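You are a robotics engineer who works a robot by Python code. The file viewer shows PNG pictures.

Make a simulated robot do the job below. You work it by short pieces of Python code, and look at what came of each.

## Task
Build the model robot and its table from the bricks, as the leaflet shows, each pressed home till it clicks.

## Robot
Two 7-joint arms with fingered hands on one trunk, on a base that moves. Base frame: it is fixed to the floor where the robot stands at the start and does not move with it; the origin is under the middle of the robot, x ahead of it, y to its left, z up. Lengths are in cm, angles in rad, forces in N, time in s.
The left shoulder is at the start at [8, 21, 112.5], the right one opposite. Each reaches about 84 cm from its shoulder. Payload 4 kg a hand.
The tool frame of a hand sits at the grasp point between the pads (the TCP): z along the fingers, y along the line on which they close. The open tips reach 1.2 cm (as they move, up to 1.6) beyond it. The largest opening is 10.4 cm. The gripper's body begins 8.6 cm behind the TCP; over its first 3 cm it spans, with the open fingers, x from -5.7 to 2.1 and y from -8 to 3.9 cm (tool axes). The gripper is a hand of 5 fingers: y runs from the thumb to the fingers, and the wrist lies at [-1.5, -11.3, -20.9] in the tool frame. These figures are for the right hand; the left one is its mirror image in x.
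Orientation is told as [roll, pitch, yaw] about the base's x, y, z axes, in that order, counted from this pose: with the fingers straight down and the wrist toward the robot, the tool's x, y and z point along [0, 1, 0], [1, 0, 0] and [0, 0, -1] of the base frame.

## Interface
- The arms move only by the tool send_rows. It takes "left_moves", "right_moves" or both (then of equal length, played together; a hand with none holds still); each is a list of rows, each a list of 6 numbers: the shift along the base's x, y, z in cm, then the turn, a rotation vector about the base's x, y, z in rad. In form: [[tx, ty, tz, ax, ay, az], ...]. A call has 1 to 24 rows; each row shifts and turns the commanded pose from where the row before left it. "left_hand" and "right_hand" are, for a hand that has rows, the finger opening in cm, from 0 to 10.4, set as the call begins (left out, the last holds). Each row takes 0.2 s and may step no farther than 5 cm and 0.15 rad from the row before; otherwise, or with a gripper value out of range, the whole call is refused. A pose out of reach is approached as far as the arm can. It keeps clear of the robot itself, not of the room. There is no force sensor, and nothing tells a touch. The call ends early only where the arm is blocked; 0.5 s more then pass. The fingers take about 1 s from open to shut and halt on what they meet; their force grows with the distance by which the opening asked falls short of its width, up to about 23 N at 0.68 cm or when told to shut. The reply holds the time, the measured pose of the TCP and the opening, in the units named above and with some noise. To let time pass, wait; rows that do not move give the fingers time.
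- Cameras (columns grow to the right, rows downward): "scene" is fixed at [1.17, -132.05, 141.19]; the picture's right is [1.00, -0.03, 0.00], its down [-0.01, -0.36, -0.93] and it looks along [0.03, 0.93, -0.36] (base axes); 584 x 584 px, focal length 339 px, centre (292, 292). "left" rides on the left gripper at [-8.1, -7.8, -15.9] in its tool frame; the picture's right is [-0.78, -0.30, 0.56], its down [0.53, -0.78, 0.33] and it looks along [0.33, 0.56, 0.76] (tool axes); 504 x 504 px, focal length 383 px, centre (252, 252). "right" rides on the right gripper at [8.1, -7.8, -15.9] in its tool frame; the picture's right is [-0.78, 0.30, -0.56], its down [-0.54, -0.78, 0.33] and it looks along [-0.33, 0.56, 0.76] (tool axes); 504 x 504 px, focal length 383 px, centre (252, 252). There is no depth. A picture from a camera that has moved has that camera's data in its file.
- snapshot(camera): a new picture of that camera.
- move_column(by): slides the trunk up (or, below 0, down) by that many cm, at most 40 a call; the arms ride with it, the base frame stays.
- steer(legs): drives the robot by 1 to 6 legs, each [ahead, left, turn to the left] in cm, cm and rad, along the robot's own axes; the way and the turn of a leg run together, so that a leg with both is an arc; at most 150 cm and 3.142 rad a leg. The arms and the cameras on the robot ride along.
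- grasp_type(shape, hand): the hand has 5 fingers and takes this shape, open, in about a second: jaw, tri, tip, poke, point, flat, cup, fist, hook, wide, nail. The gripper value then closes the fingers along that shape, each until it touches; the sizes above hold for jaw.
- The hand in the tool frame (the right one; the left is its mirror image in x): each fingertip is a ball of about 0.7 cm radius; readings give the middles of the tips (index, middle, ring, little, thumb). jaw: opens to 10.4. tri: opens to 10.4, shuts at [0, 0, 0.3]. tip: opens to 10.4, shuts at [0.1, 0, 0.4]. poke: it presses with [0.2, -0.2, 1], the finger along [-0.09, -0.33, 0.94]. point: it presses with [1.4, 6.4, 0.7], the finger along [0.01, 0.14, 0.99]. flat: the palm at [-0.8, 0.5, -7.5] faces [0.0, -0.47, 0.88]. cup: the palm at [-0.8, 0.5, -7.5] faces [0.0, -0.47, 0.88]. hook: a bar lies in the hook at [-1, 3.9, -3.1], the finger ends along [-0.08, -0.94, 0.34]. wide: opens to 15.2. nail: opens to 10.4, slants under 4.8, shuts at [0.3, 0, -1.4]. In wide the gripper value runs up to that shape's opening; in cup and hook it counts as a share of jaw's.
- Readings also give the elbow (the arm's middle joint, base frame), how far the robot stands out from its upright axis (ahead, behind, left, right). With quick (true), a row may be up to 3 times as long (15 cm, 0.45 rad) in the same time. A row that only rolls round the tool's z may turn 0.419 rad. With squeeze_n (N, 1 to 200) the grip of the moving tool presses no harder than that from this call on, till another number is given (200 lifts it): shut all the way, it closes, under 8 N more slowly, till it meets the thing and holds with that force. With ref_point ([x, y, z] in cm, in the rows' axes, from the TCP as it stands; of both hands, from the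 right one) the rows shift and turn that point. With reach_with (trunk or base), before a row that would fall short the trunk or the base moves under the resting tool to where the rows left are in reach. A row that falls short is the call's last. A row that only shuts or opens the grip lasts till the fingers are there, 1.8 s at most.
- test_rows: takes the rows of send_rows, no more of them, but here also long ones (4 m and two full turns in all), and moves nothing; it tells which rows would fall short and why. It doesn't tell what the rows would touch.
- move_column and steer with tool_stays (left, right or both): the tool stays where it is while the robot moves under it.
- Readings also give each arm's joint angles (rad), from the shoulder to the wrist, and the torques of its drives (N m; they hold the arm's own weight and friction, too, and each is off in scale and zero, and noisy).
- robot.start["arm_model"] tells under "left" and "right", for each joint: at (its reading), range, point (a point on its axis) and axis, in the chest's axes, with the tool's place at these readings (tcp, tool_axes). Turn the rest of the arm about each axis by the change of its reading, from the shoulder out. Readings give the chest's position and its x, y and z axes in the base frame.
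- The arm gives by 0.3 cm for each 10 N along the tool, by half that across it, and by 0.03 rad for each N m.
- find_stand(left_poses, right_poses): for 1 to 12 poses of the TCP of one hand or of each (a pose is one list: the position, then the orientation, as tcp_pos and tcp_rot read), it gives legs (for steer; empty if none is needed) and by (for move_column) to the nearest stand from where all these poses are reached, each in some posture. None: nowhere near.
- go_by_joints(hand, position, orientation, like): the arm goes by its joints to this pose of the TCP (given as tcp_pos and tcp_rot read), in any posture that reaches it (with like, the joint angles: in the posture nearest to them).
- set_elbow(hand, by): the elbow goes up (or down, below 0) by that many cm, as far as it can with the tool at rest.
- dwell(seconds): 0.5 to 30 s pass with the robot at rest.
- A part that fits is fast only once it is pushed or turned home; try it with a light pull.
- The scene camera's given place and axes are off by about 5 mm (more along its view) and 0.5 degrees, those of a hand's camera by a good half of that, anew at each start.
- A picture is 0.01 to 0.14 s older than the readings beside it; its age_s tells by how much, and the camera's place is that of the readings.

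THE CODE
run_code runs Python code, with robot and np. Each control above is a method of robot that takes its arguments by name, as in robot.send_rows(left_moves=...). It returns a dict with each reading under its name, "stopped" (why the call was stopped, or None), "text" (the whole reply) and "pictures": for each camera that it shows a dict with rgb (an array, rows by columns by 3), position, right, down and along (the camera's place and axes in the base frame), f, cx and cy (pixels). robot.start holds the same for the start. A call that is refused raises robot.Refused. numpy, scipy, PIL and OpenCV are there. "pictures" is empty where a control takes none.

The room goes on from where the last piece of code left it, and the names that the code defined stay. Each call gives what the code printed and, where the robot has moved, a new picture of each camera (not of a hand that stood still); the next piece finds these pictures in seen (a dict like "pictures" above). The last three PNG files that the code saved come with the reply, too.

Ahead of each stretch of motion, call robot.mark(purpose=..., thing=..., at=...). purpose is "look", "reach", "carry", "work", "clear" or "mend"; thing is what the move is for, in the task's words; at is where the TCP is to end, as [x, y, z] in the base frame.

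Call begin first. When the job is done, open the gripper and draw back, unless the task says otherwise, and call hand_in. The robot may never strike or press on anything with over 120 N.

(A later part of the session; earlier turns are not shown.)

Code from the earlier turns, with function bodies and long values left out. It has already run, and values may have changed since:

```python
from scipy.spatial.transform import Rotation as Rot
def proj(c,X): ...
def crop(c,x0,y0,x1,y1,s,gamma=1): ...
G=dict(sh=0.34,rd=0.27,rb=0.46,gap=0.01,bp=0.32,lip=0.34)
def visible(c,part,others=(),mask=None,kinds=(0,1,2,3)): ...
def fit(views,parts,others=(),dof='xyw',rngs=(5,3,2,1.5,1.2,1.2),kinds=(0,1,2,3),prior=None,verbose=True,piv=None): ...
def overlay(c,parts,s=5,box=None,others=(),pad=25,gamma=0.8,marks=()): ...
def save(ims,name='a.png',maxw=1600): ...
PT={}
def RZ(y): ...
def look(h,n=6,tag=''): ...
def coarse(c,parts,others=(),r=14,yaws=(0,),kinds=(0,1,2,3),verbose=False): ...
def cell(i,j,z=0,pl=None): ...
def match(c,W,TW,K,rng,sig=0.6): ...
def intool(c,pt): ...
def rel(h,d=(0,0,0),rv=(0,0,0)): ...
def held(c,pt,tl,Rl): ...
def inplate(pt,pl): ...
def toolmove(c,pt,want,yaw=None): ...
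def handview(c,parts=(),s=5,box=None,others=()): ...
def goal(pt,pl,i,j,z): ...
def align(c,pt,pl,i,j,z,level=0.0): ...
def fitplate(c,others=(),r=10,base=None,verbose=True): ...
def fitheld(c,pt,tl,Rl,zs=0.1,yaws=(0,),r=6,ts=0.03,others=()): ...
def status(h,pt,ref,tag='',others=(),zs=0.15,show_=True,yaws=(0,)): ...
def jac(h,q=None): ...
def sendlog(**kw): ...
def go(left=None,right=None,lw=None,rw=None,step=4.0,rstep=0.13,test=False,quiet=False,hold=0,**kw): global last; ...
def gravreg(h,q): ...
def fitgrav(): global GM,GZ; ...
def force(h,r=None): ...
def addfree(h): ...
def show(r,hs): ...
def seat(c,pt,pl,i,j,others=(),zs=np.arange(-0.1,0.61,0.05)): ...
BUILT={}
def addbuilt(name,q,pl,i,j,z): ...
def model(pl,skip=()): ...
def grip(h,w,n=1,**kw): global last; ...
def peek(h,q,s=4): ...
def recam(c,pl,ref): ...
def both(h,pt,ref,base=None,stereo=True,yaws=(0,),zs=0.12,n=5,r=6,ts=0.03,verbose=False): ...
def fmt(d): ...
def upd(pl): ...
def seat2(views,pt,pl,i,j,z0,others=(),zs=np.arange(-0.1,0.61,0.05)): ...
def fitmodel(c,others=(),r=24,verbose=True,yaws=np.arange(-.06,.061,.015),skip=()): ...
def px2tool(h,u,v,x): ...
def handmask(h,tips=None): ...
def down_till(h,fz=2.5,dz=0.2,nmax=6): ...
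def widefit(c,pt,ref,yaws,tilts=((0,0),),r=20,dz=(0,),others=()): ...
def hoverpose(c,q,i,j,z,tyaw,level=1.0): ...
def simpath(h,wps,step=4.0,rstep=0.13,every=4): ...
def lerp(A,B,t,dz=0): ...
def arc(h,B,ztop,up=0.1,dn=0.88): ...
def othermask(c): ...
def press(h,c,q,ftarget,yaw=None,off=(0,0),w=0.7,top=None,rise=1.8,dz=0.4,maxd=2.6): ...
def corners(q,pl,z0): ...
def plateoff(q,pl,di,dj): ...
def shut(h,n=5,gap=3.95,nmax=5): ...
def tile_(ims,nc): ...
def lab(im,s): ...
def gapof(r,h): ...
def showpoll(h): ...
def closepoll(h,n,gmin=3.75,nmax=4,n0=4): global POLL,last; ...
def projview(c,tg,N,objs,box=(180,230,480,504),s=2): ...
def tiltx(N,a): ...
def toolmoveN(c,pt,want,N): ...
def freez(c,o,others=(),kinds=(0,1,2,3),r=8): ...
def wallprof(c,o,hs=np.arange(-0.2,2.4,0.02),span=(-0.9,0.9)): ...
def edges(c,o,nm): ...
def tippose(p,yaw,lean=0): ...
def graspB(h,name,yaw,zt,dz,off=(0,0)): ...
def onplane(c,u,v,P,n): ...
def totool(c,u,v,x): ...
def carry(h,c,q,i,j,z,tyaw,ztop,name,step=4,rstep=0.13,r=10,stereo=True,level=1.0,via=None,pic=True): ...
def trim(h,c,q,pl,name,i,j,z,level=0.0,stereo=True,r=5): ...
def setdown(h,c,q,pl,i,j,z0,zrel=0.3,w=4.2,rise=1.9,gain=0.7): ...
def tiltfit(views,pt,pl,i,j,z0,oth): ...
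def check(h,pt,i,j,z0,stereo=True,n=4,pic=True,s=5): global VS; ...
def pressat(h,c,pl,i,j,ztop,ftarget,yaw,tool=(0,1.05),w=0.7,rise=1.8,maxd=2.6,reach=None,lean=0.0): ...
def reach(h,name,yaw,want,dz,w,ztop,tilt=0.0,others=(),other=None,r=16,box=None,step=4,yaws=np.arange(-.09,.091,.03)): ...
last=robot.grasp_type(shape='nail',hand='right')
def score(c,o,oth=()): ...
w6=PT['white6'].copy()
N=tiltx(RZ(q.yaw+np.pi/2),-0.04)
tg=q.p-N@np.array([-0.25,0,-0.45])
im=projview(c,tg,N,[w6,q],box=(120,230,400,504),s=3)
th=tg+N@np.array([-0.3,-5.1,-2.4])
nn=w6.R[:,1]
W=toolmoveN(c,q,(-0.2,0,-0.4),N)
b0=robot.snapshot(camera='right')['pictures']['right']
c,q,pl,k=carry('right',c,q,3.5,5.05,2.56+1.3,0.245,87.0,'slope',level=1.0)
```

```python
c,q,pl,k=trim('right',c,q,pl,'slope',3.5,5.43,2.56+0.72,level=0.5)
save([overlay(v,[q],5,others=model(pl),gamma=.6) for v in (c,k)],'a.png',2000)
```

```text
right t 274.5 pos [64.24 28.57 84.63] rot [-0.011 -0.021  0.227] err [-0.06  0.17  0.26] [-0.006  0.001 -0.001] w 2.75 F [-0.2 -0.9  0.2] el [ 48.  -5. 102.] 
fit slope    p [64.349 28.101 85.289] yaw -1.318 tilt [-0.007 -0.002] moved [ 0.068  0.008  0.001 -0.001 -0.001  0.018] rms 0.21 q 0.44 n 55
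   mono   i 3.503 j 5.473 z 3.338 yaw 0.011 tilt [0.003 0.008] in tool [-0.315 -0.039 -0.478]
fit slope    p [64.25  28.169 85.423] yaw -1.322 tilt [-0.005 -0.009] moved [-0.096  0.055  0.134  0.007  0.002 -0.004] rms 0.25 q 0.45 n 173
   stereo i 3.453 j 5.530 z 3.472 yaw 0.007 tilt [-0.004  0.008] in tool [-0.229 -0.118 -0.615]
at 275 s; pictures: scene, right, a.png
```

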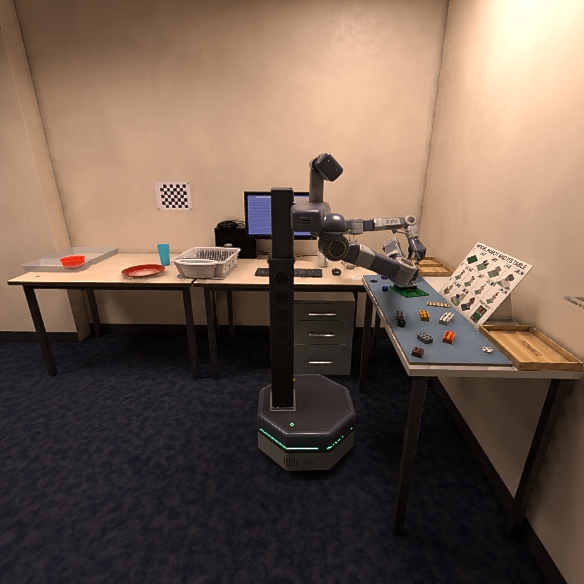

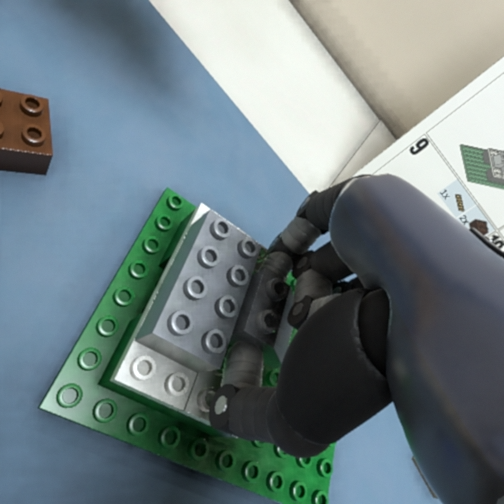

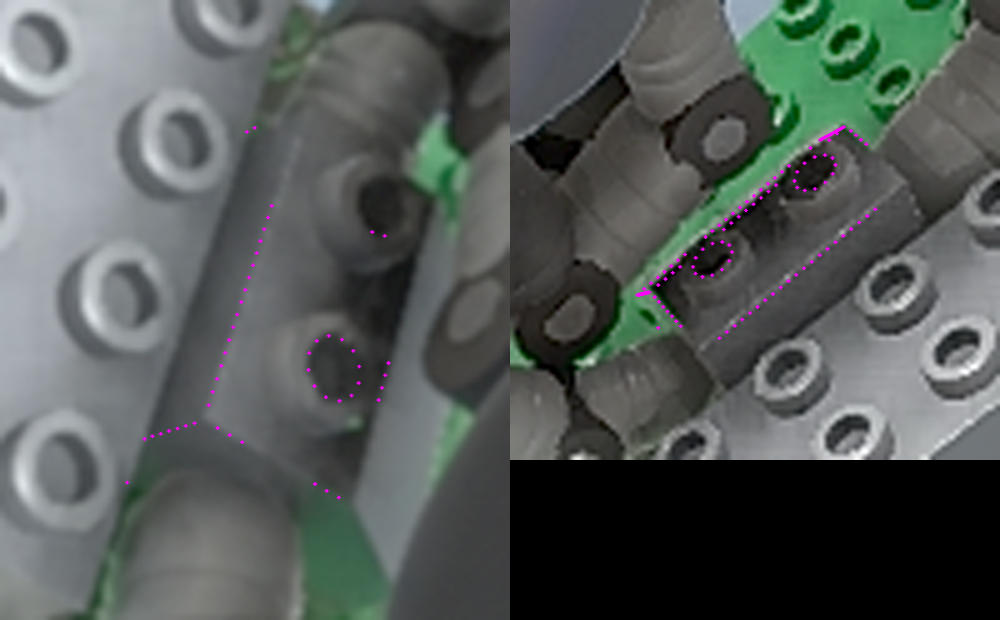

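```python
PT['slope'].R=q.R.copy()
go(right=[rel('right',pl.R@np.array([-0.02,-0.03,0])+[0,0,-0.48])],step=0.5)
go(right=[rel('right',(0,0,0.1))],rw=4.0,hold=1)
go(right=[rel('right',pl.R@np.array([-0.15,0,0])+[0,0,2.7])],step=1.0)
c,q,pl,z=check('right',PT['slope'],3.5,5.5,2.56)
```

```text
right t 275.1 pos [64.17 28.47 84.23] rot [-0.011 -0.022  0.227] err [-0.16  0.09  0.34] [-0.006 -0.    -0.001] w 2.75 F [-0.5 -0.8  0.8] el [ 48.  -5. 101.] 
right t 276.0 pos [64.29 28.5  84.32] rot [-0.011 -0.022  0.227] err [-0.04  0.12  0.33] [-0.006 -0.    -0.001] w 3.73 F [ 0.5  0.2 -1.1] el [ 48.  -5. 101.] 
right t 277.0 pos [64.33 28.52 87.  ] rot [-0.011 -0.022  0.227] err [-0.04  0.28  0.31] [-0.006 -0.    -0.001] w 4.02 F [ 0.6  0.1 -0.8] el [ 48.  -5. 103.] 
fit plate    p [64.633 26.857 81.188] yaw 1.814 tilt [ 0.003 -0.004] moved [-0.001  0.004 -0.006  0.001  0.001  0.   ] rms 0.30 q 0.34 n 1811
fit plate    p [64.881 26.726 81.317] yaw 1.812 tilt [ 0.001 -0.005] moved [-0.004  0.013 -0.005  0.002  0.001  0.   ] rms 0.24 q 0.49 n 1875
fit slope    p [64.298 28.368 84.734] yaw -1.324 tilt [-0.073 -0.043] moved [-0.02   0.034  0.02  -0.033 -0.032  0.002] rms 0.27 q 0.48 n 292
    i 3.520 j 5.476 z 2.940 yaw 0.003 tilt [-0.02   0.083] 
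    corners {'i2.5 j6.5': 0.28, 'i4.5 j6.5': 0.54, 'i2.5 j4.5': 0.22, 'i4.5 j4.5': 0.48}
at 277 s; pictures: scene, right, a.png
```

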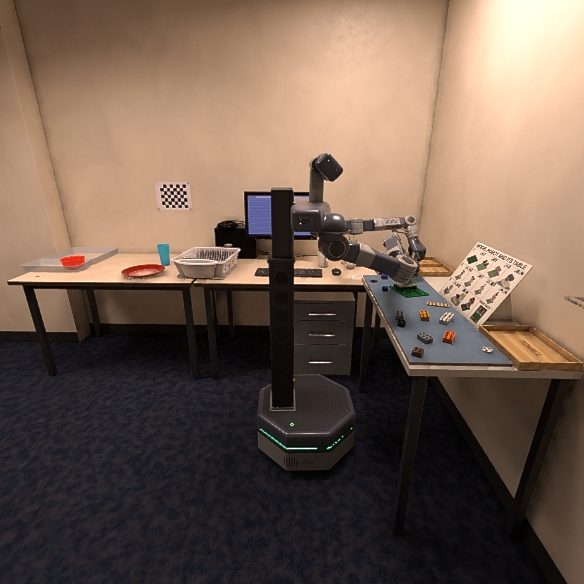

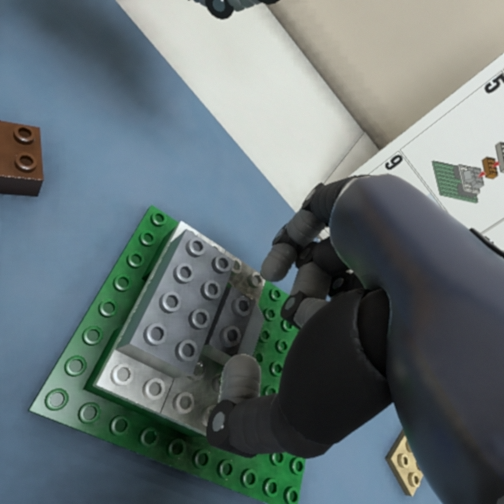

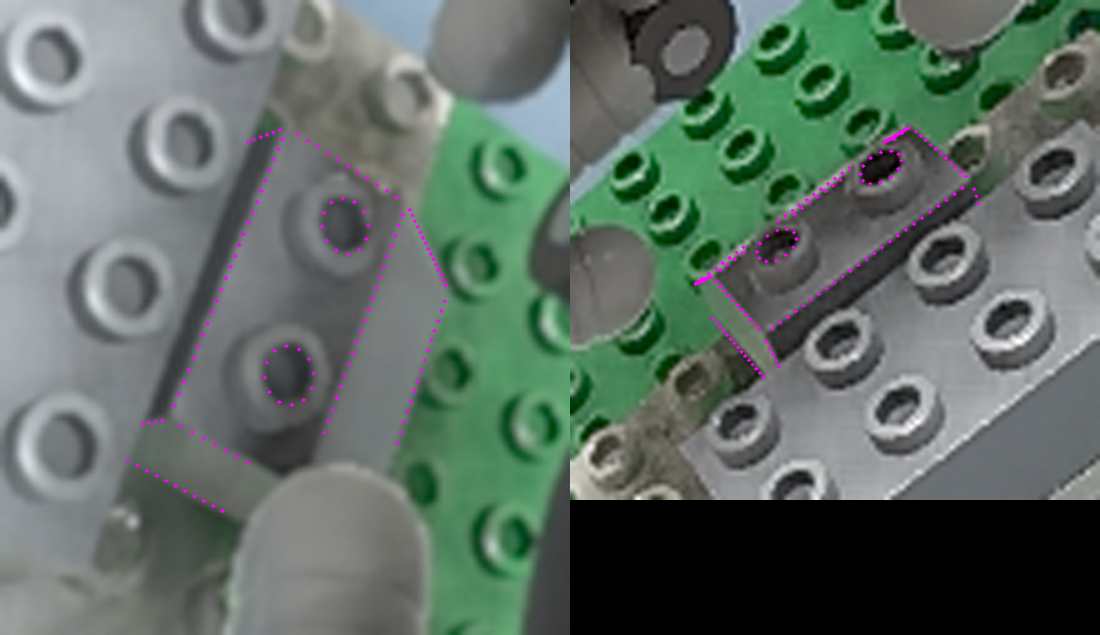

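```python
robot.mark(purpose='work',thing='gray slope brick',at=[float(v) for v in cell(3.5,5.8,2.56+1.92+0.44-0.6)])
pressat('right',c,pl,3.55,5.85,2.56+1.92+0.44+0.4,16,pl.yaw-np.pi/2,tool=(0.33,0),lean=-0.03)
c,q,pl,z=check('right',PT['slope'],3.5,5.5,2.56)
```

```text
press [(0.55, 86.27, [-2.6, -0.9, 5.7]), (1.14, 86.07, [-3.9, -2.9, 13.2]), (1.36, 86.0, [-3.6, -2.0, 13.8]), (1.56, 85.96, [-4.9, -2.1, 18.0])]
right t 281.7 pos [64.39 28.66 87.97] rot [-0.004 -0.028  0.243] err [0.04 0.42 0.35] [-0.008  0.001 -0.003] w 0.93 F [-0.6 -0.6  0.8] el [ 49.  -5. 103.] 
fit plate    p [64.681 26.622 81.235] yaw 1.813 tilt [ 0.003 -0.002] moved [-0.002  0.002 -0.001  0.001  0.001  0.   ] rms 0.31 q 0.32 n 1836
fit plate    p [64.938 26.739 81.289] yaw 1.812 tilt [ 0.001 -0.005] moved [-0.003  0.012 -0.004  0.002  0.001 -0.   ] rms 0.24 q 0.49 n 1847
fit slope    p [64.292 28.201 84.493] yaw -1.330 tilt [0.   0.03] moved [ 0.01  -0.018 -0.024  0.026  0.012 -0.002] rms 0.23 q 0.40 n 237
    i 3.497 j 5.521 z 2.653 yaw -0.002 tilt [ 0.032 -0.005] 
    corners {'i2.5 j6.5': 0.05, 'i4.5 j6.5': 0.03, 'i2.5 j4.5': 0.15, 'i4.5 j4.5': 0.14}
at 282 s; pictures: scene, right, a.png
```

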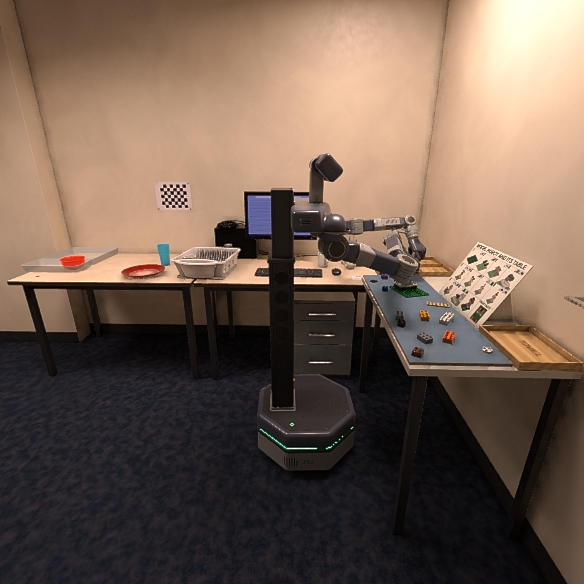

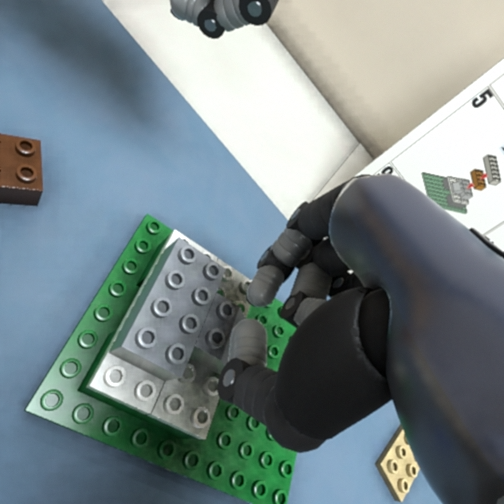

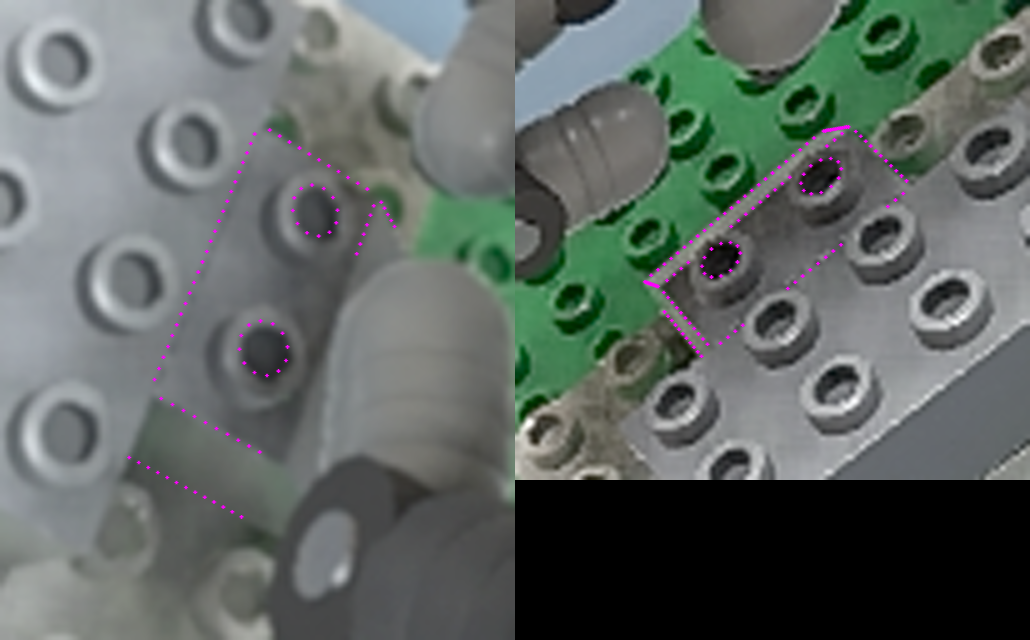

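```python
pressat('right',c,pl,3.5,5.5-0.75/1.6,2.56+1.72+0.15,14,pl.yaw-np.pi/2,tool=(0.33,0),lean=-0.03,maxd=1.7,rise=2.3)
grip('right',4.0)
c,q,pl,z=check('right',PT['slope'],3.5,5.5,2.56)
```

```text
press [(0.55, 85.08, [0.5, -1.9, 3.2]), (1.17, 84.85, [-0.2, -3.1, 8.5]), (1.52, 84.58, [0.2, -4.2, 11.7]), (1.72, 84.43, [0.8, -4.5, 12.0])]
right t 286.7 pos [64.46 27.2  87.34] rot [ 0.003 -0.033  0.244] err [-0.07  0.27  0.23] [-0.005 -0.002 -0.002] w 0.81 F [ 0.1 -0.1 -0.3] el [ 48.  -7. 102.] 
right t 287.6 pos [64.48 27.19 87.32] rot [ 0.003 -0.033  0.244] err [-0.05  0.26  0.21] [-0.005 -0.002 -0.002] w 3.99 F [-0.3 -0.3  0.4] el [ 48.  -7. 102.] 
   tips [[0.13, 2.68, -1.38], [-0.93, -0.4, -4.8], [0.02, -2.76, -1.46]]
fit plate    p [64.269 27.899 81.191] yaw 1.812 tilt [ 0.002 -0.   ] moved [-0.006  0.029 -0.008  0.     0.001  0.001] rms 0.33 q 0.19 n 1940
fit plate    p [64.652 27.366 81.306] yaw 1.812 tilt [ 0.001 -0.005] moved [-0.004  0.013 -0.001  0.002  0.001 -0.   ] rms 0.24 q 0.49 n 2059
fit slope    p [63.892 29.47  84.387] yaw -1.332 tilt [-0.01  0.05] moved [ 0.005  0.003  0.037  0.008  0.002 -0.002] rms 0.25 q 0.29 n 278
    i 3.503 j 5.511 z 2.596 yaw -0.002 tilt [ 0.052 -0.   ] 
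    corners {'i2.5 j6.5': -0.05, 'i4.5 j6.5': -0.05, 'i2.5 j4.5': 0.12, 'i4.5 j4.5': 0.12}
at 288 s; pictures: scene, right, a.png
```

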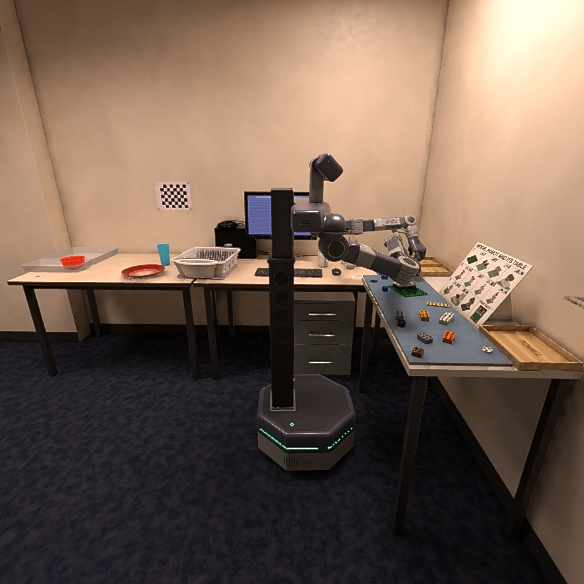

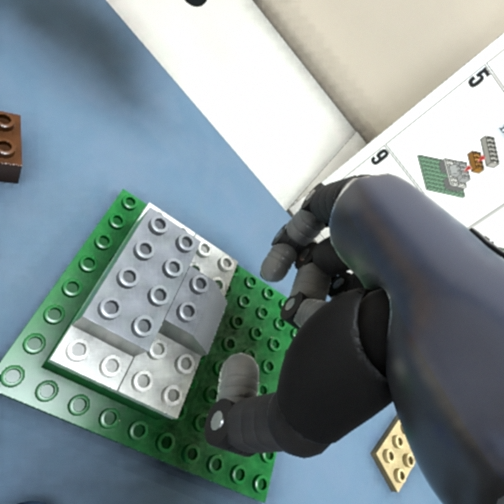

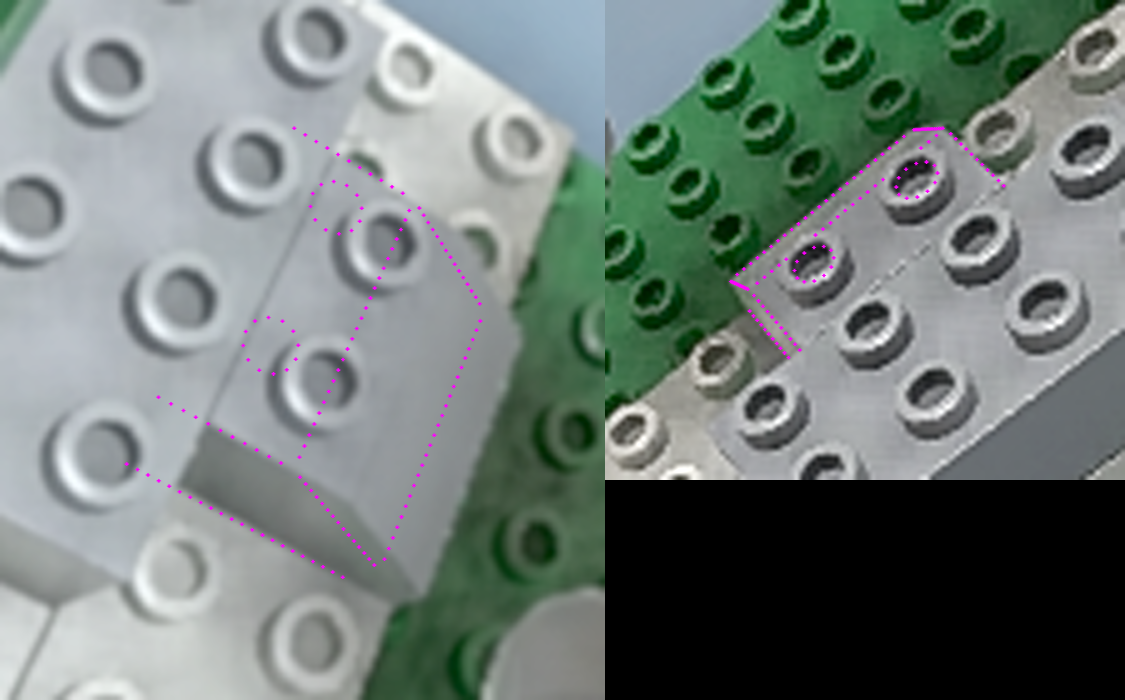

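```python
def mscore(c,pl,others=(),skip=()):
    ps=[pl]+model(pl,skip);s=0;n_=0
    for o in ps:
        X,T,K=visible(c,o,[x for x in ps if x is not o]+list(others))
        if len(X)<5: continue
        m,n,w=match(c,o.p+X@o.R.T,T@o.R.T,K,1.2);e=((proj(c,o.p+X@o.R.T)-m)*n).sum(1);s+=(w/(1+(e/.4)**2)).sum();n_+=len(w)
    return s/max(n_,1)
_fitmodel=fitmodel
def fitmodel(c,others=(),r=24,verbose=True,yaws=np.arange(-.06,.061,.015),skip=()):
    best=None
    for rr,yy in ((8,(-.015,0,.015)),(r,yaws)):
        pl=_fitmodel(c,others,rr,False,yy,skip);s=mscore(c,pl,others,skip)
        if best is None or s>best[0]: best=(s,pl)
        if s>0.27: break
    if verbose or best[0]<0.24: print('   base(%s)'%c['h'],best[1].p.round(2),'yaw %.3f score %.2f'%(best[1].yaw,best[0]))
    return best[1]
def check(h,pt,i,j,z0,stereo=True,n=4,pic=True,s=5):
    global VS
    if stereo:
        o=look('left' if h=='right' else 'right',n);o['mask']=othermask(o);po=fitmodel(o,[goal(pt,PT['plate'],i,j,z0)],skip=(pt.name,));upd(po)
    c=look(h,n);g=goal(pt,PT['plate'],i,j,z0);pl=fitmodel(c,[g],skip=(pt.name,));upd(pl);vs=[c]
    if stereo: vs.append(recam(o,po,pl))
    VS=vs;oth=model(pl,(pt.name,));q=tiltfit(vs,pt,pl,i,j,z0,oth);z=inplate(q,pl)['z']-z0
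    if pic: save([overlay(v,[q],s,others=oth,gamma=.65) for v in vs],'a.png',2000)
    return c,q,pl,z
PT['plate'].p[:2]=[64.55,27.3]
c,q,pl,z=check('right',PT['slope'],3.5,5.5,2.56,s=7)
```

```text
base(left) [64.65 27.37 81.31] yaw 1.812 score 0.52
   base(right) [64.39 27.42 81.2 ] yaw 1.815 score 0.33
fit slope    p [64.019 28.962 84.406] yaw -1.328 tilt [-0.008  0.041] moved [ 0.015 -0.032  0.039  0.015  0.003 -0.001] rms 0.26 q 0.42 n 278
    i 3.505 j 5.497 z 2.597 yaw -0.001 tilt [0.045 0.001] 
    corners {'i2.5 j6.5': -0.04, 'i4.5 j6.5': -0.03, 'i2.5 j4.5': 0.11, 'i4.5 j4.5': 0.11}
at 288 s; pictures: a.png
```

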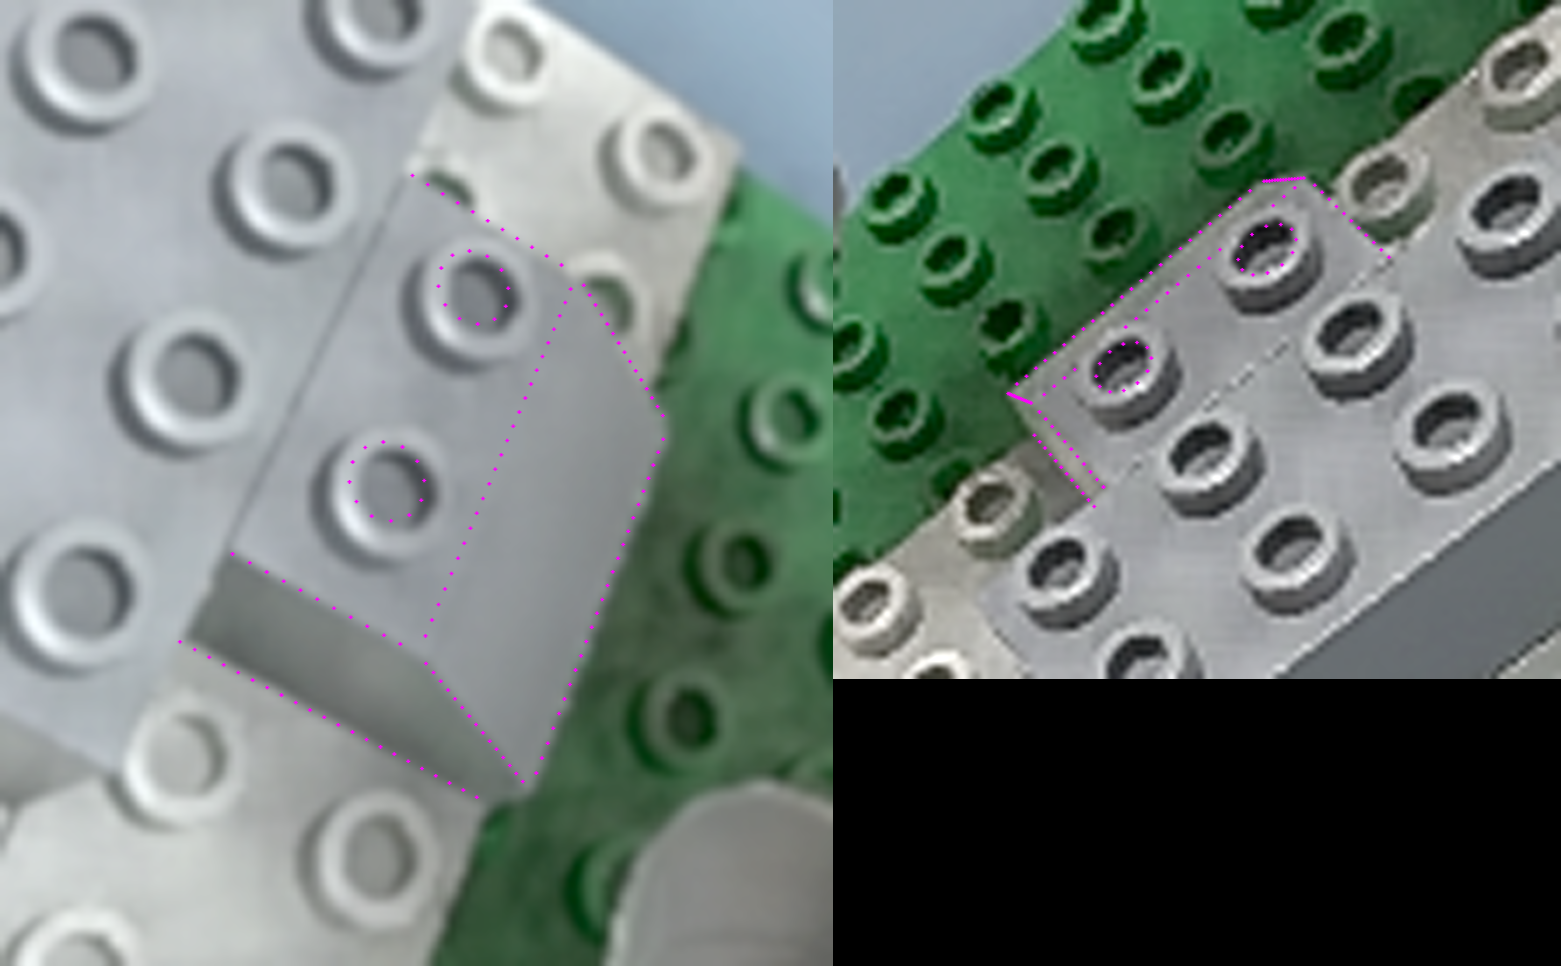

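```python
oth=model(pl);g=goal(PT['slope'],pl,3.5,5.5,2.56)
for lip in (0.64,0.70,0.76,0.82):
    G['lip']=lip;row=[]
    for t_ in (0,0.015,0.03,0.045):
        Rr=Rot.from_rotvec(pl.R[:,1]*t_).as_matrix();pv=cell(3.5,6.5,2.56,pl);o=g.copy(pv+Rr@(g.p-pv),Rr@g.R)
        row.append([round(score(v,o,oth),2) for v in VS])
    print(lip,row,fmt(inplate(o,pl)))
G['lip']=0.72
o=g.copy();fit(VS,o,oth,dof='xy',kinds=(3,),rngs=(1.5,1.2));print('studs only',fmt(inplate(o,pl)))
g4_=goal(PT['gray4'],pl,3.5,7.5,2.56);fit(VS,g4_,model(pl,('gray4',)),dof='xy',kinds=(3,),rngs=(1.5,1.2));print('gray4 studs',fmt(inplate(g4_,pl)))
save([overlay(v,[g],7,others=oth,gamma=.65) for v in VS],'a.png',2000)
```

```text
0.64 [[np.float64(0.31), np.float64(0.31)], [np.float64(0.4), np.float64(0.37)], [np.float64(0.46), np.float64(0.45)], [np.float64(0.38), np.float64(0.36)]] i 3.500 j 5.501 z 2.632 yaw 0.000 tilt [0.045 0.   ]
0.7 [[np.float64(0.4), np.float64(0.45)], [np.float64(0.48), np.float64(0.4)], [np.float64(0.48), np.float64(0.32)], [np.float64(0.35), np.float64(0.29)]] i 3.500 j 5.501 z 2.632 yaw 0.000 tilt [0.045 0.   ]
0.76 [[np.float64(0.4), np.float64(0.36)], [np.float64(0.41), np.float64(0.29)], [np.float64(0.4), np.float64(0.28)], [np.float64(0.27), np.float64(0.25)]] i 3.500 j 5.501 z 2.632 yaw 0.000 tilt [0.045 0.   ]
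0.82 [[np.float64(0.32), np.float64(0.3)], [np.float64(0.34), np.float64(0.25)], [np.float64(0.34), np.float64(0.26)], [np.float64(0.23), np.float64(0.26)]] i 3.500 j 5.501 z 2.632 yaw 0.000 tilt [0.045 0.   ]
fit slope    p [64.016 28.993 84.369] yaw -1.327 tilt [ 0.003 -0.002] moved [0.005 0.028] rms 0.34 q 0.31 n 48
studs only i 3.507 j 5.516 z 2.560 yaw 0.000 tilt [-0.  0.]
fit gray4    p [63.247 32.04  84.379] yaw 0.244 tilt [ 0.003 -0.002] moved [ 0.009 -0.031] rms 0.36 q 0.28 n 192
gray4 studs i 3.501 j 7.480 z 2.560 yaw 0.000 tilt [-0.  0.]
at 288 s; pictures: a.png
```

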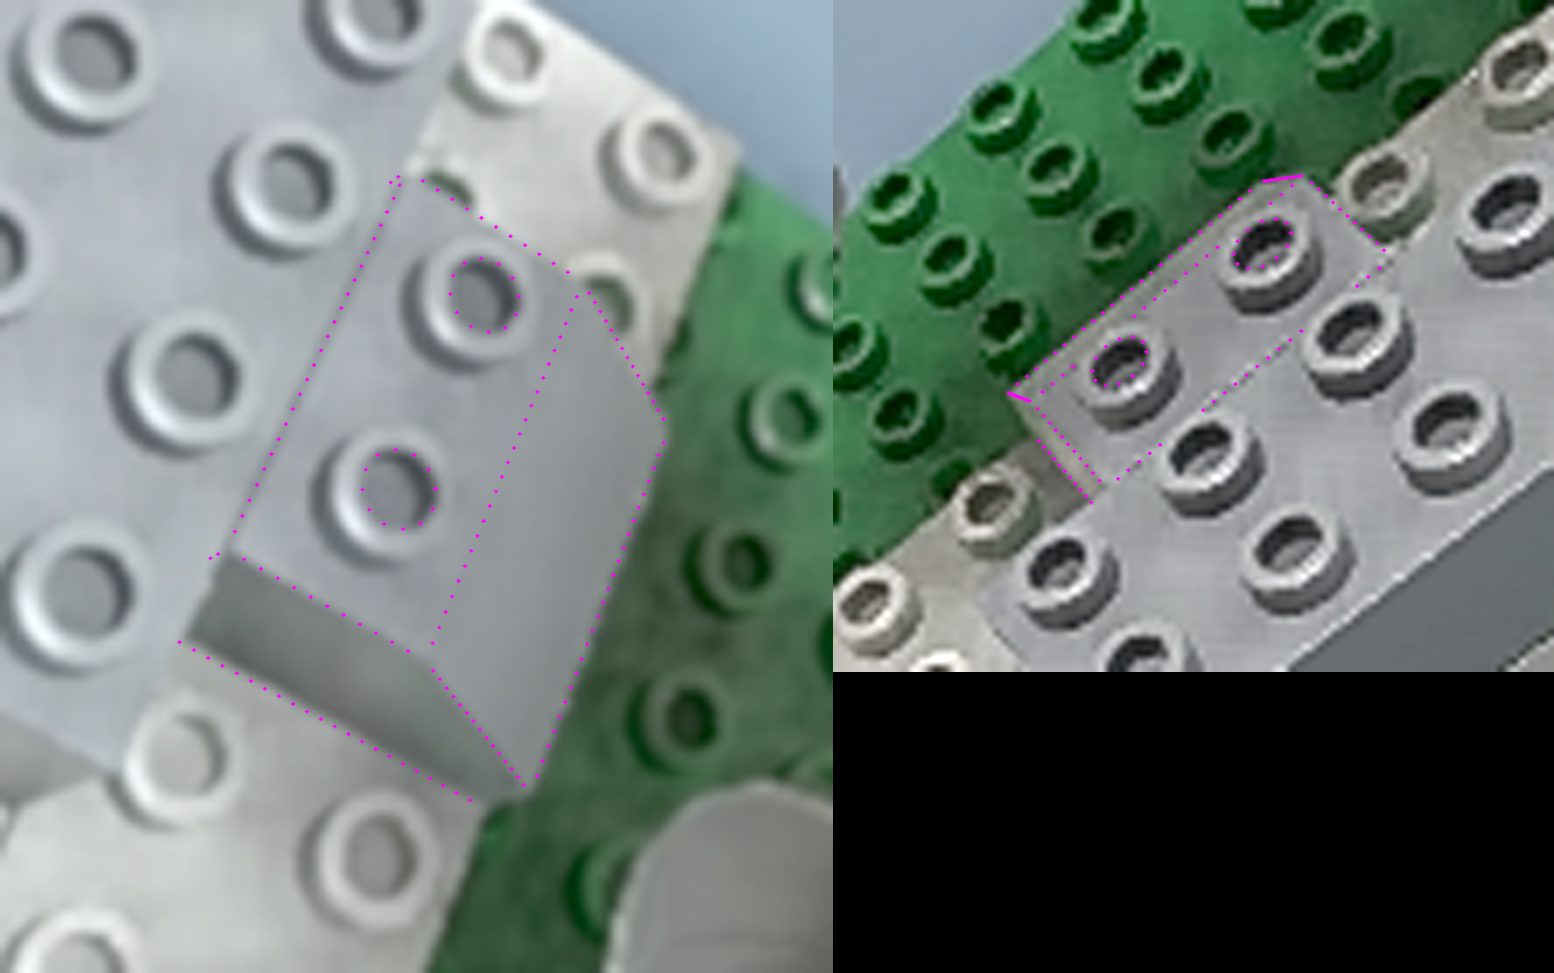

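```python
G['lip']=0.71;addbuilt('slope',g,pl,3.5,5.5,2.56);print(BUILT)
ye=PT['yellow']
robot.mark(purpose='reach',thing='yellow 2x4 brick',at=[float(v) for v in ye.p+[0,0,1.3]])
go(right=[rel('right',(0,-1.5,1.5))],quiet=True)
last=robot.grasp_type(shape='tri',hand='right')
c,q=reach('right','yellow',ye.yaw-np.pi/2,(0,0,1.3),2.7,4.1,88.5)
```

```text
{'blackB': (1.5, 6.5, 0, 2), 'blackA': (5.5, 6.5, 0, 2), 'wplA': (3.5, 5.5, 1.92, 1), 'wplB': (3.5, 7.5, 1.92, 1), 'gray4': (3.5, 7.5, 2.56, -1), 'slope': (3.5, 5.5, 2.56, -2)}
right t 292.3 pos [59.49 -5.28 85.22] rot [-0.01   0.005 -0.243] err [-0.23  0.04  0.19] [-0.008  0.007  0.002] w 4.03 F [-1.3 -0.1  2. ] el [ 34. -28.  97.] 
fit yellow   p [59.77  -5.395 81.301] yaw 1.322 tilt [0. 0.] moved [-0.025  0.005 -0.004] rms 0.23 q 0.47 n 279
   in tool [-0.047  0.311  4.039]
at 292 s; pictures: scene, right, a.png
```

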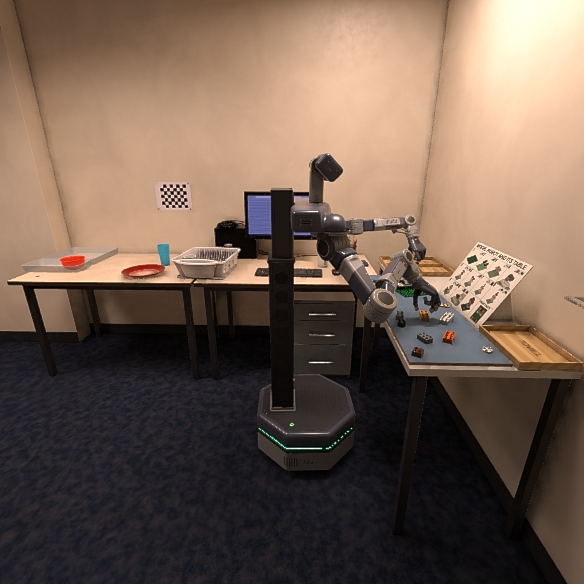

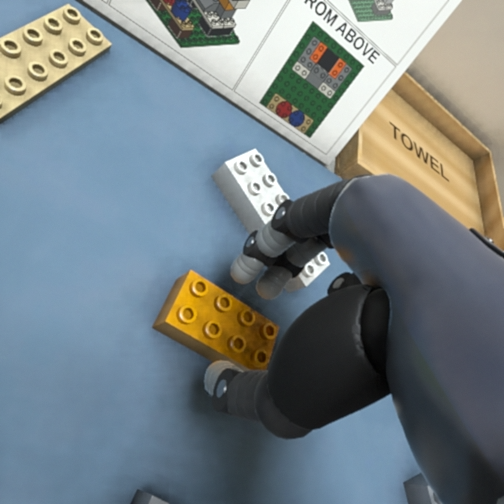

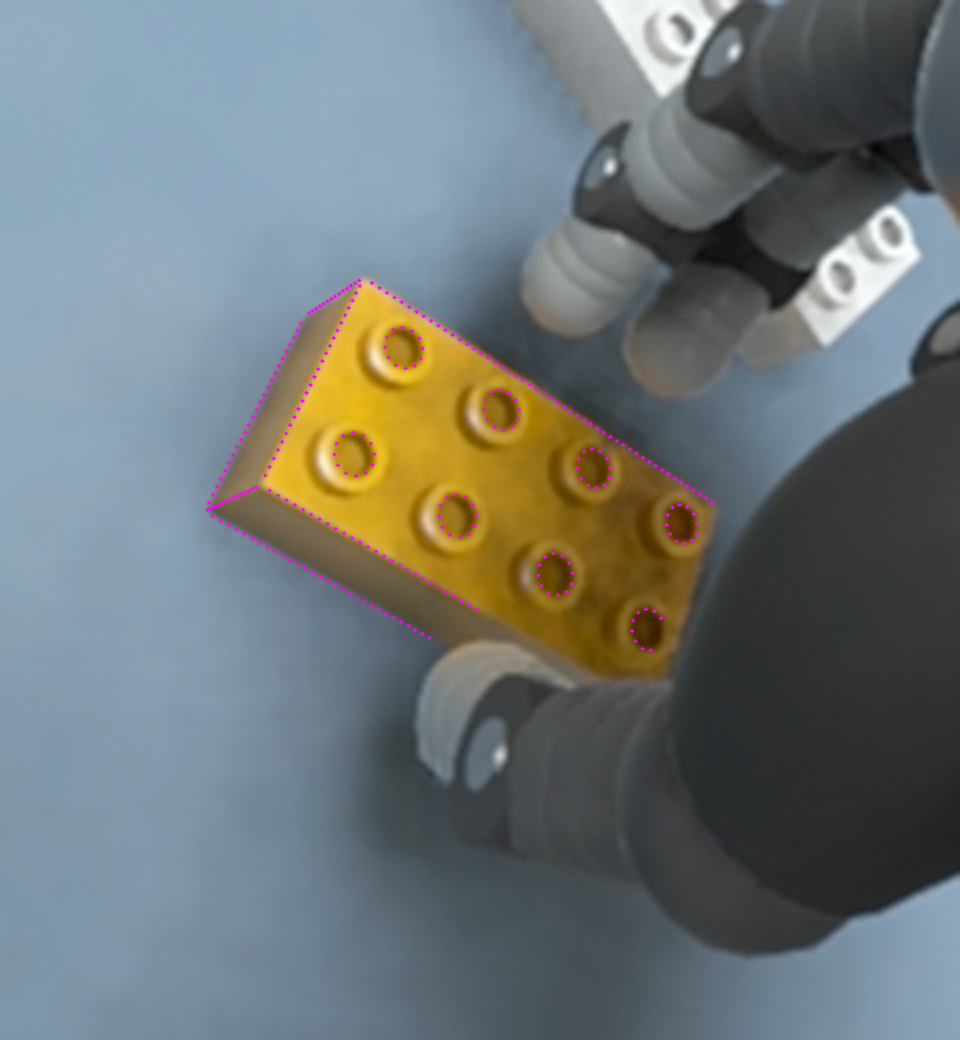

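```python
def picktri(h,c,q,name,yaw,want=(0.1,0,1.35),n=6,lift=3.0,thing='',at=None):
    W=toolmove(c,q,want,yaw);addfree(h) if abs(force(h)[2])<2.5 else None
    go(**{h:[(W[0]+[0,0,1.9],W[1]),W]},step=0.9)
    if abs(force(h)[2])>3.5: print('contact before closing');return None,None
    grip(h,0,squeeze_n=n)
    robot.mark(purpose='carry',thing=thing,at=[float(v) for v in at])
    go(**{h:[rel(h,(0,0,lift))]},step=1.0);print('   tips',np.array(last[h+'_fingertips'])[[0,1,4]].tolist())
    c=look(h,3);sx=-1 if h=='right' else 1
    q=widefit(c,PT[name],(np.array([want[0]+0.25*sx,-0.2,want[2]+0.35]),RZ(yaw).T@PT[name].R),yaws=(-0.15,-0.07,0,0.07,0.15),dz=(0,lift-0.6),r=14)
    save([overlay(c,[q],3,(120,200,340,440) if h=='right' else (164,200,384,440),gamma=.8)],'b.png',2000)
    return c,q
c,q=picktri('right',c,q,'yellow',q.yaw-np.pi/2,thing='yellow 2x4 brick',at=cell(3.5,7.5,4.48+1.7))
if q is not None and intool(c,q)[0][2]<2.4 and score(c,q)>0.25:
    c,q,pl,k=carry('right',c,q,3.5,7.5,4.48+1.15,1.72,90.3,'yellow')
```

```text
right t 293.5 pos [59.82 -5.33 82.52] rot [ 0.002  0.    -0.25 ] err [-0.13  0.23  0.18] [-0.005  0.008  0.002] w 4.03 F [-0.6 -0.1  0.2] el [ 32. -28.  96.] 
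right t 294.6 pos [59.81 -5.32 82.56] rot [ 0.002  0.    -0.25 ] err [-0.14  0.24  0.22] [-0.005  0.008  0.002] w 2.54 F [ 0.  -0.1  0.3] el [ 32. -28.  96.] 
   tips [[0.87, 1.91, 0.42], [-0.82, 1.96, 0.4], [-0.03, -2.36, 0.37]]
right t 295.7 pos [59.74 -5.15 85.7 ] rot [ 0.002  0.    -0.251] err [-0.21  0.41  0.36] [-0.005  0.008  0.001] w 2.37 F [ 0.7 -0.3 -0.9] el [ 33. -28.  97.] 
   tips [[1.06, 1.81, 0.45], [-0.91, 1.91, 0.31], [-0.03, -2.36, 0.37]]
  score 0.50 in tool [-0.204 -0.291  1.494] yaw 1.373 tilt [0.015 0.034] z 84.22
  score 0.26 in tool [-0.429  0.02   4.078] yaw 1.381 tilt [-0.027  0.03 ] z 81.64
right t 300.2 pos [62.86 32.6  89.03] rot [ 0.034 -0.008  1.755] err [-0.14  0.37  0.34] [ 0.002 -0.004 -0.005] w 2.43 F [-0.1  0.1 -0.2] el [ 49.  -2. 105.] 
   tips [[0.88, 1.77, 0.5], [-0.91, 1.91, 0.31], [-0.03, -2.36, 0.37]]
fit yellow   p [63.251 32.246 87.617] yaw -2.926 tilt [-0.005 -0.001] moved [-0.005  0.033  0.002 -0.003  0.001  0.016] rms 0.19 q 0.52 n 180
   mono   i 3.403 j 7.731 z 5.733 yaw -0.030 tilt [0.001 0.003] in tool [-0.22  -0.307  1.491]
fit yellow   p [63.248 32.214 87.678] yaw -2.930 tilt [-0.008 -0.001] moved [-0.009 -0.033  0.062  0.001 -0.003 -0.003] rms 0.23 q 0.44 n 281
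   stereo i 3.396 j 7.712 z 5.795 yaw -0.033 tilt [0.002 0.006] in tool [-0.21  -0.338  1.43 ]
at 300 s; pictures: scene, right, b.png, a.png
```

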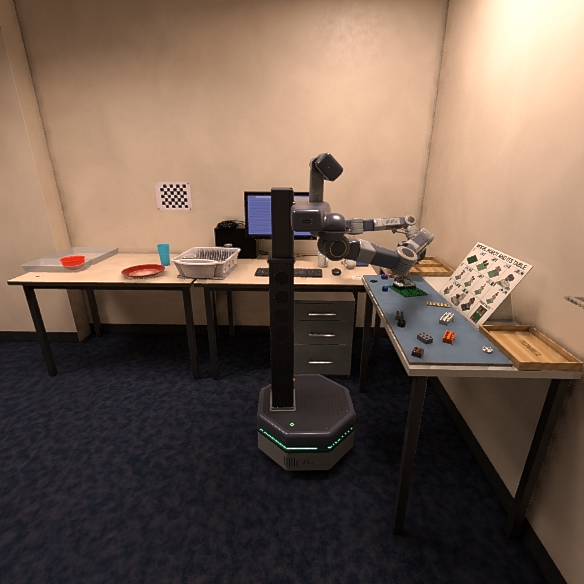

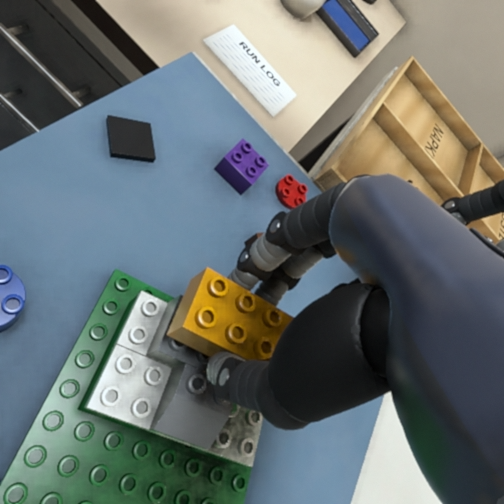

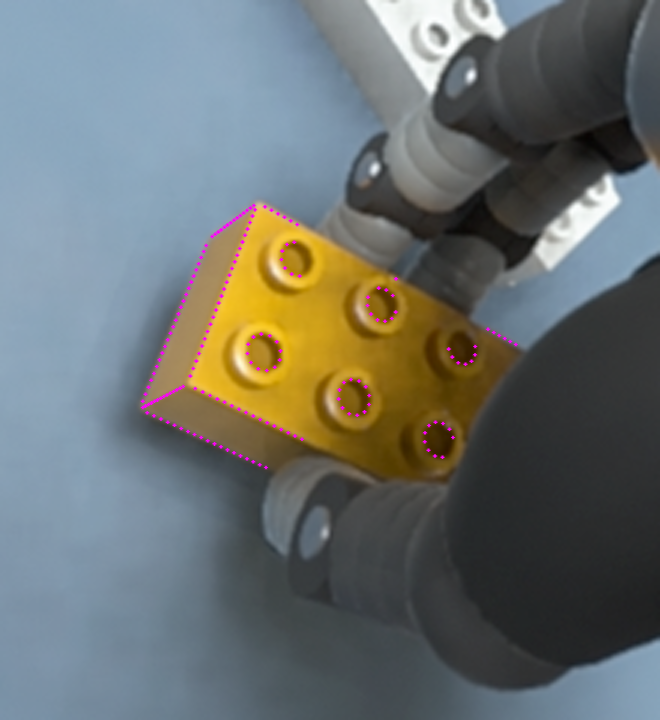

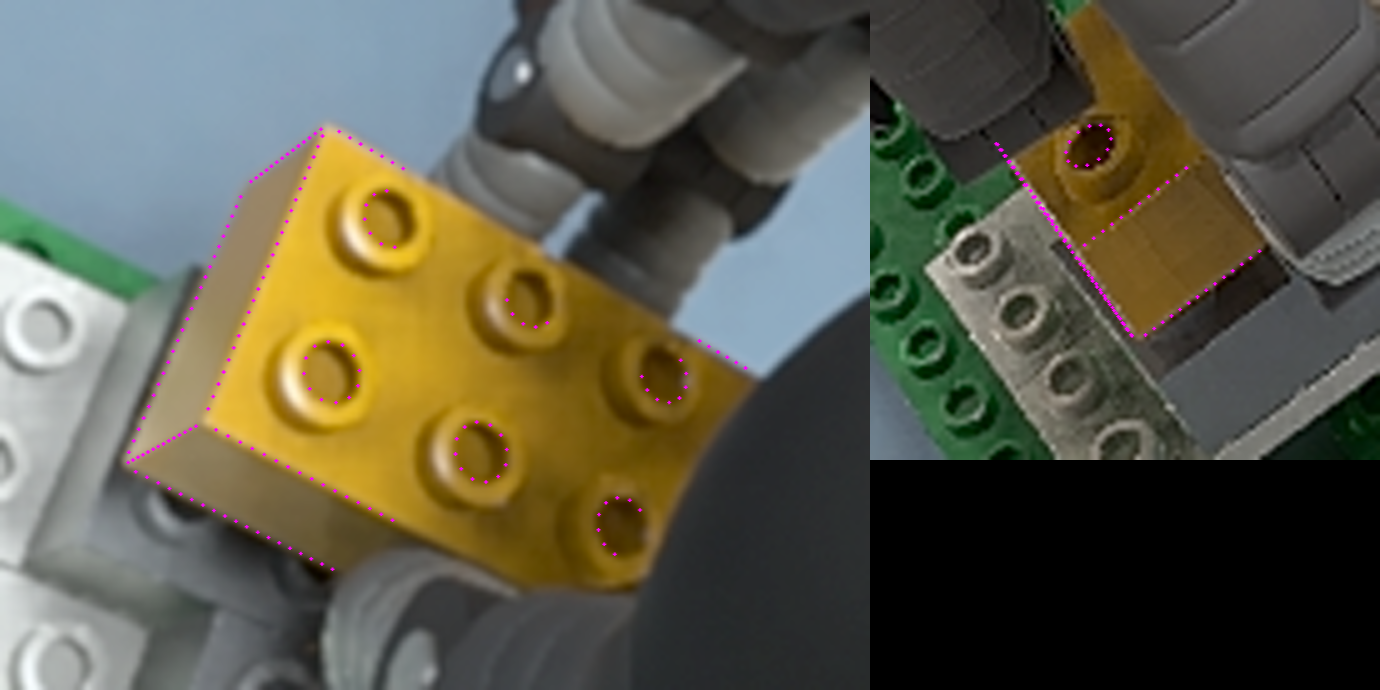

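```python
def alignset(h,c,q,pl,name,i,j,z0,zal=0.68,zrel=0.36,w=4.2,rise=2.0,level=0.7,tol=0.075,stereo=True):
    c,q,pl,k=trim(h,c,q,pl,name,i,j,z0+zal,level=level,stereo=stereo);d=inplate(q,pl)
    if max(abs(d['i']-i),abs(d['j']-j))>tol or abs(d['yaw'])>0.02:
        c,q,pl,k=trim(h,c,q,pl,name,i+0.25*(d['i']-i),j+0.25*(d['j']-j),max(z0+0.55,d['z']-0.15),stereo=stereo);d=inplate(q,pl)
    if max(abs(d['i']-i),abs(d['j']-j))>tol+0.03: print('not aligned');return c,q,pl,None
    PT[name].R=q.R.copy();setdown(h,c,q,pl,i,j,z0,zrel=zrel,w=w,rise=rise)
    return check(h,PT[name],i,j,z0,stereo=stereo)
c,q,pl,z=alignset('right',c,q,pl,'yellow',3.5,7.5,4.48,zrel=0.38,rise=2.2)
```

```text
right t 301.1 pos [63.08 32.26 88.29] rot [ 0.039 -0.007  1.793] err [-0.16  0.33  0.23] [ 0.    -0.003 -0.   ] w 2.42 F [-0.4 -0.  -0.1] el [ 49.  -2. 105.] 
fit yellow   p [63.401 32.084 86.835] yaw -2.872 tilt [-0.002  0.001] moved [-0.035  0.027 -0.009  0.     0.002  0.019] rms 0.19 q 0.51 n 177
   mono   i 3.501 j 7.511 z 5.056 yaw 0.023 tilt [0.002 0.001] in tool [-0.245 -0.322  1.437]
fit yellow   p [63.389 32.081 86.846] yaw -2.869 tilt [-0.001  0.002] moved [-0.008 -0.001  0.011 -0.001  0.002  0.003] rms 0.25 q 0.43 n 282
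   stereo i 3.493 j 7.511 z 5.066 yaw 0.026 tilt [ 0.002 -0.001] in tool [-0.233 -0.322  1.427]
right t 301.6 pos [63.13 32.25 88.3 ] rot [ 0.038 -0.005  1.766] err [-0.13  0.32  0.28] [-0.002 -0.005 -0.001] w 2.42 F [-0.4  0.   0.1] el [ 49.  -2. 105.] 
fit yellow   p [63.522 31.8   86.936] yaw -2.896 tilt [0.001 0.003] moved [-0.008  0.048 -0.013 -0.001 -0.     0.002] rms 0.20 q 0.49 n 178
   mono   i 3.531 j 7.511 z 5.066 yaw 0.006 tilt [ 0.003 -0.003] in tool [-0.251 -0.321  1.439]
fit yellow   p [63.528 31.8   86.939] yaw -2.898 tilt [-0.002  0.002] moved [ 0.    -0.002  0.003  0.001 -0.003 -0.001] rms 0.25 q 0.42 n 284
   stereo i 3.534 j 7.510 z 5.069 yaw 0.005 tilt [0.003 0.   ] in tool [-0.257 -0.322  1.436]
right t 302.1 pos [63.03 32.09 87.96] rot [ 0.038 -0.008  1.765] err [-0.2   0.18  0.15] [ 0.001 -0.004 -0.002] w 2.43 F [-0.   1.   1.8] el [ 49.  -2. 105.] 
right t 303.6 pos [63.15 32.18 87.88] rot [ 0.041 -0.004  1.767] err [-0.08  0.27  0.07] [-0.003 -0.002 -0.   ] w 4.2 F [-0.   0.1 -0.7] el [ 49.  -2. 105.] 
right t 304.6 pos [63.22 32.17 90.28] rot [ 0.041 -0.004  1.767] err [-0.01  0.26  0.27] [-0.003 -0.002 -0.   ] w 4.14 F [ 0.1 -0.  -0.6] el [ 49.  -2. 106.] 
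   base(left) [64.73 27.36 81.26] yaw 1.814 score 0.50
   base(right) [64.47 27.27 81.24] yaw 1.815 score 0.31
fit yellow   p [63.333 31.906 86.706] yaw -2.903 tilt [-0.012 -0.012] moved [ 0.011 -0.035  0.022  0.011 -0.011 -0.006] rms 0.26 q 0.44 n 403
    i 3.518 j 7.487 z 4.862 yaw -0.006 tilt [-0.008  0.014] 
    corners {'i5.5 j8.5': 0.44, 'i5.5 j6.5': 0.41, 'i1.5 j8.5': 0.35, 'i1.5 j6.5': 0.33}
at 305 s; pictures: scene, right, a.png
```

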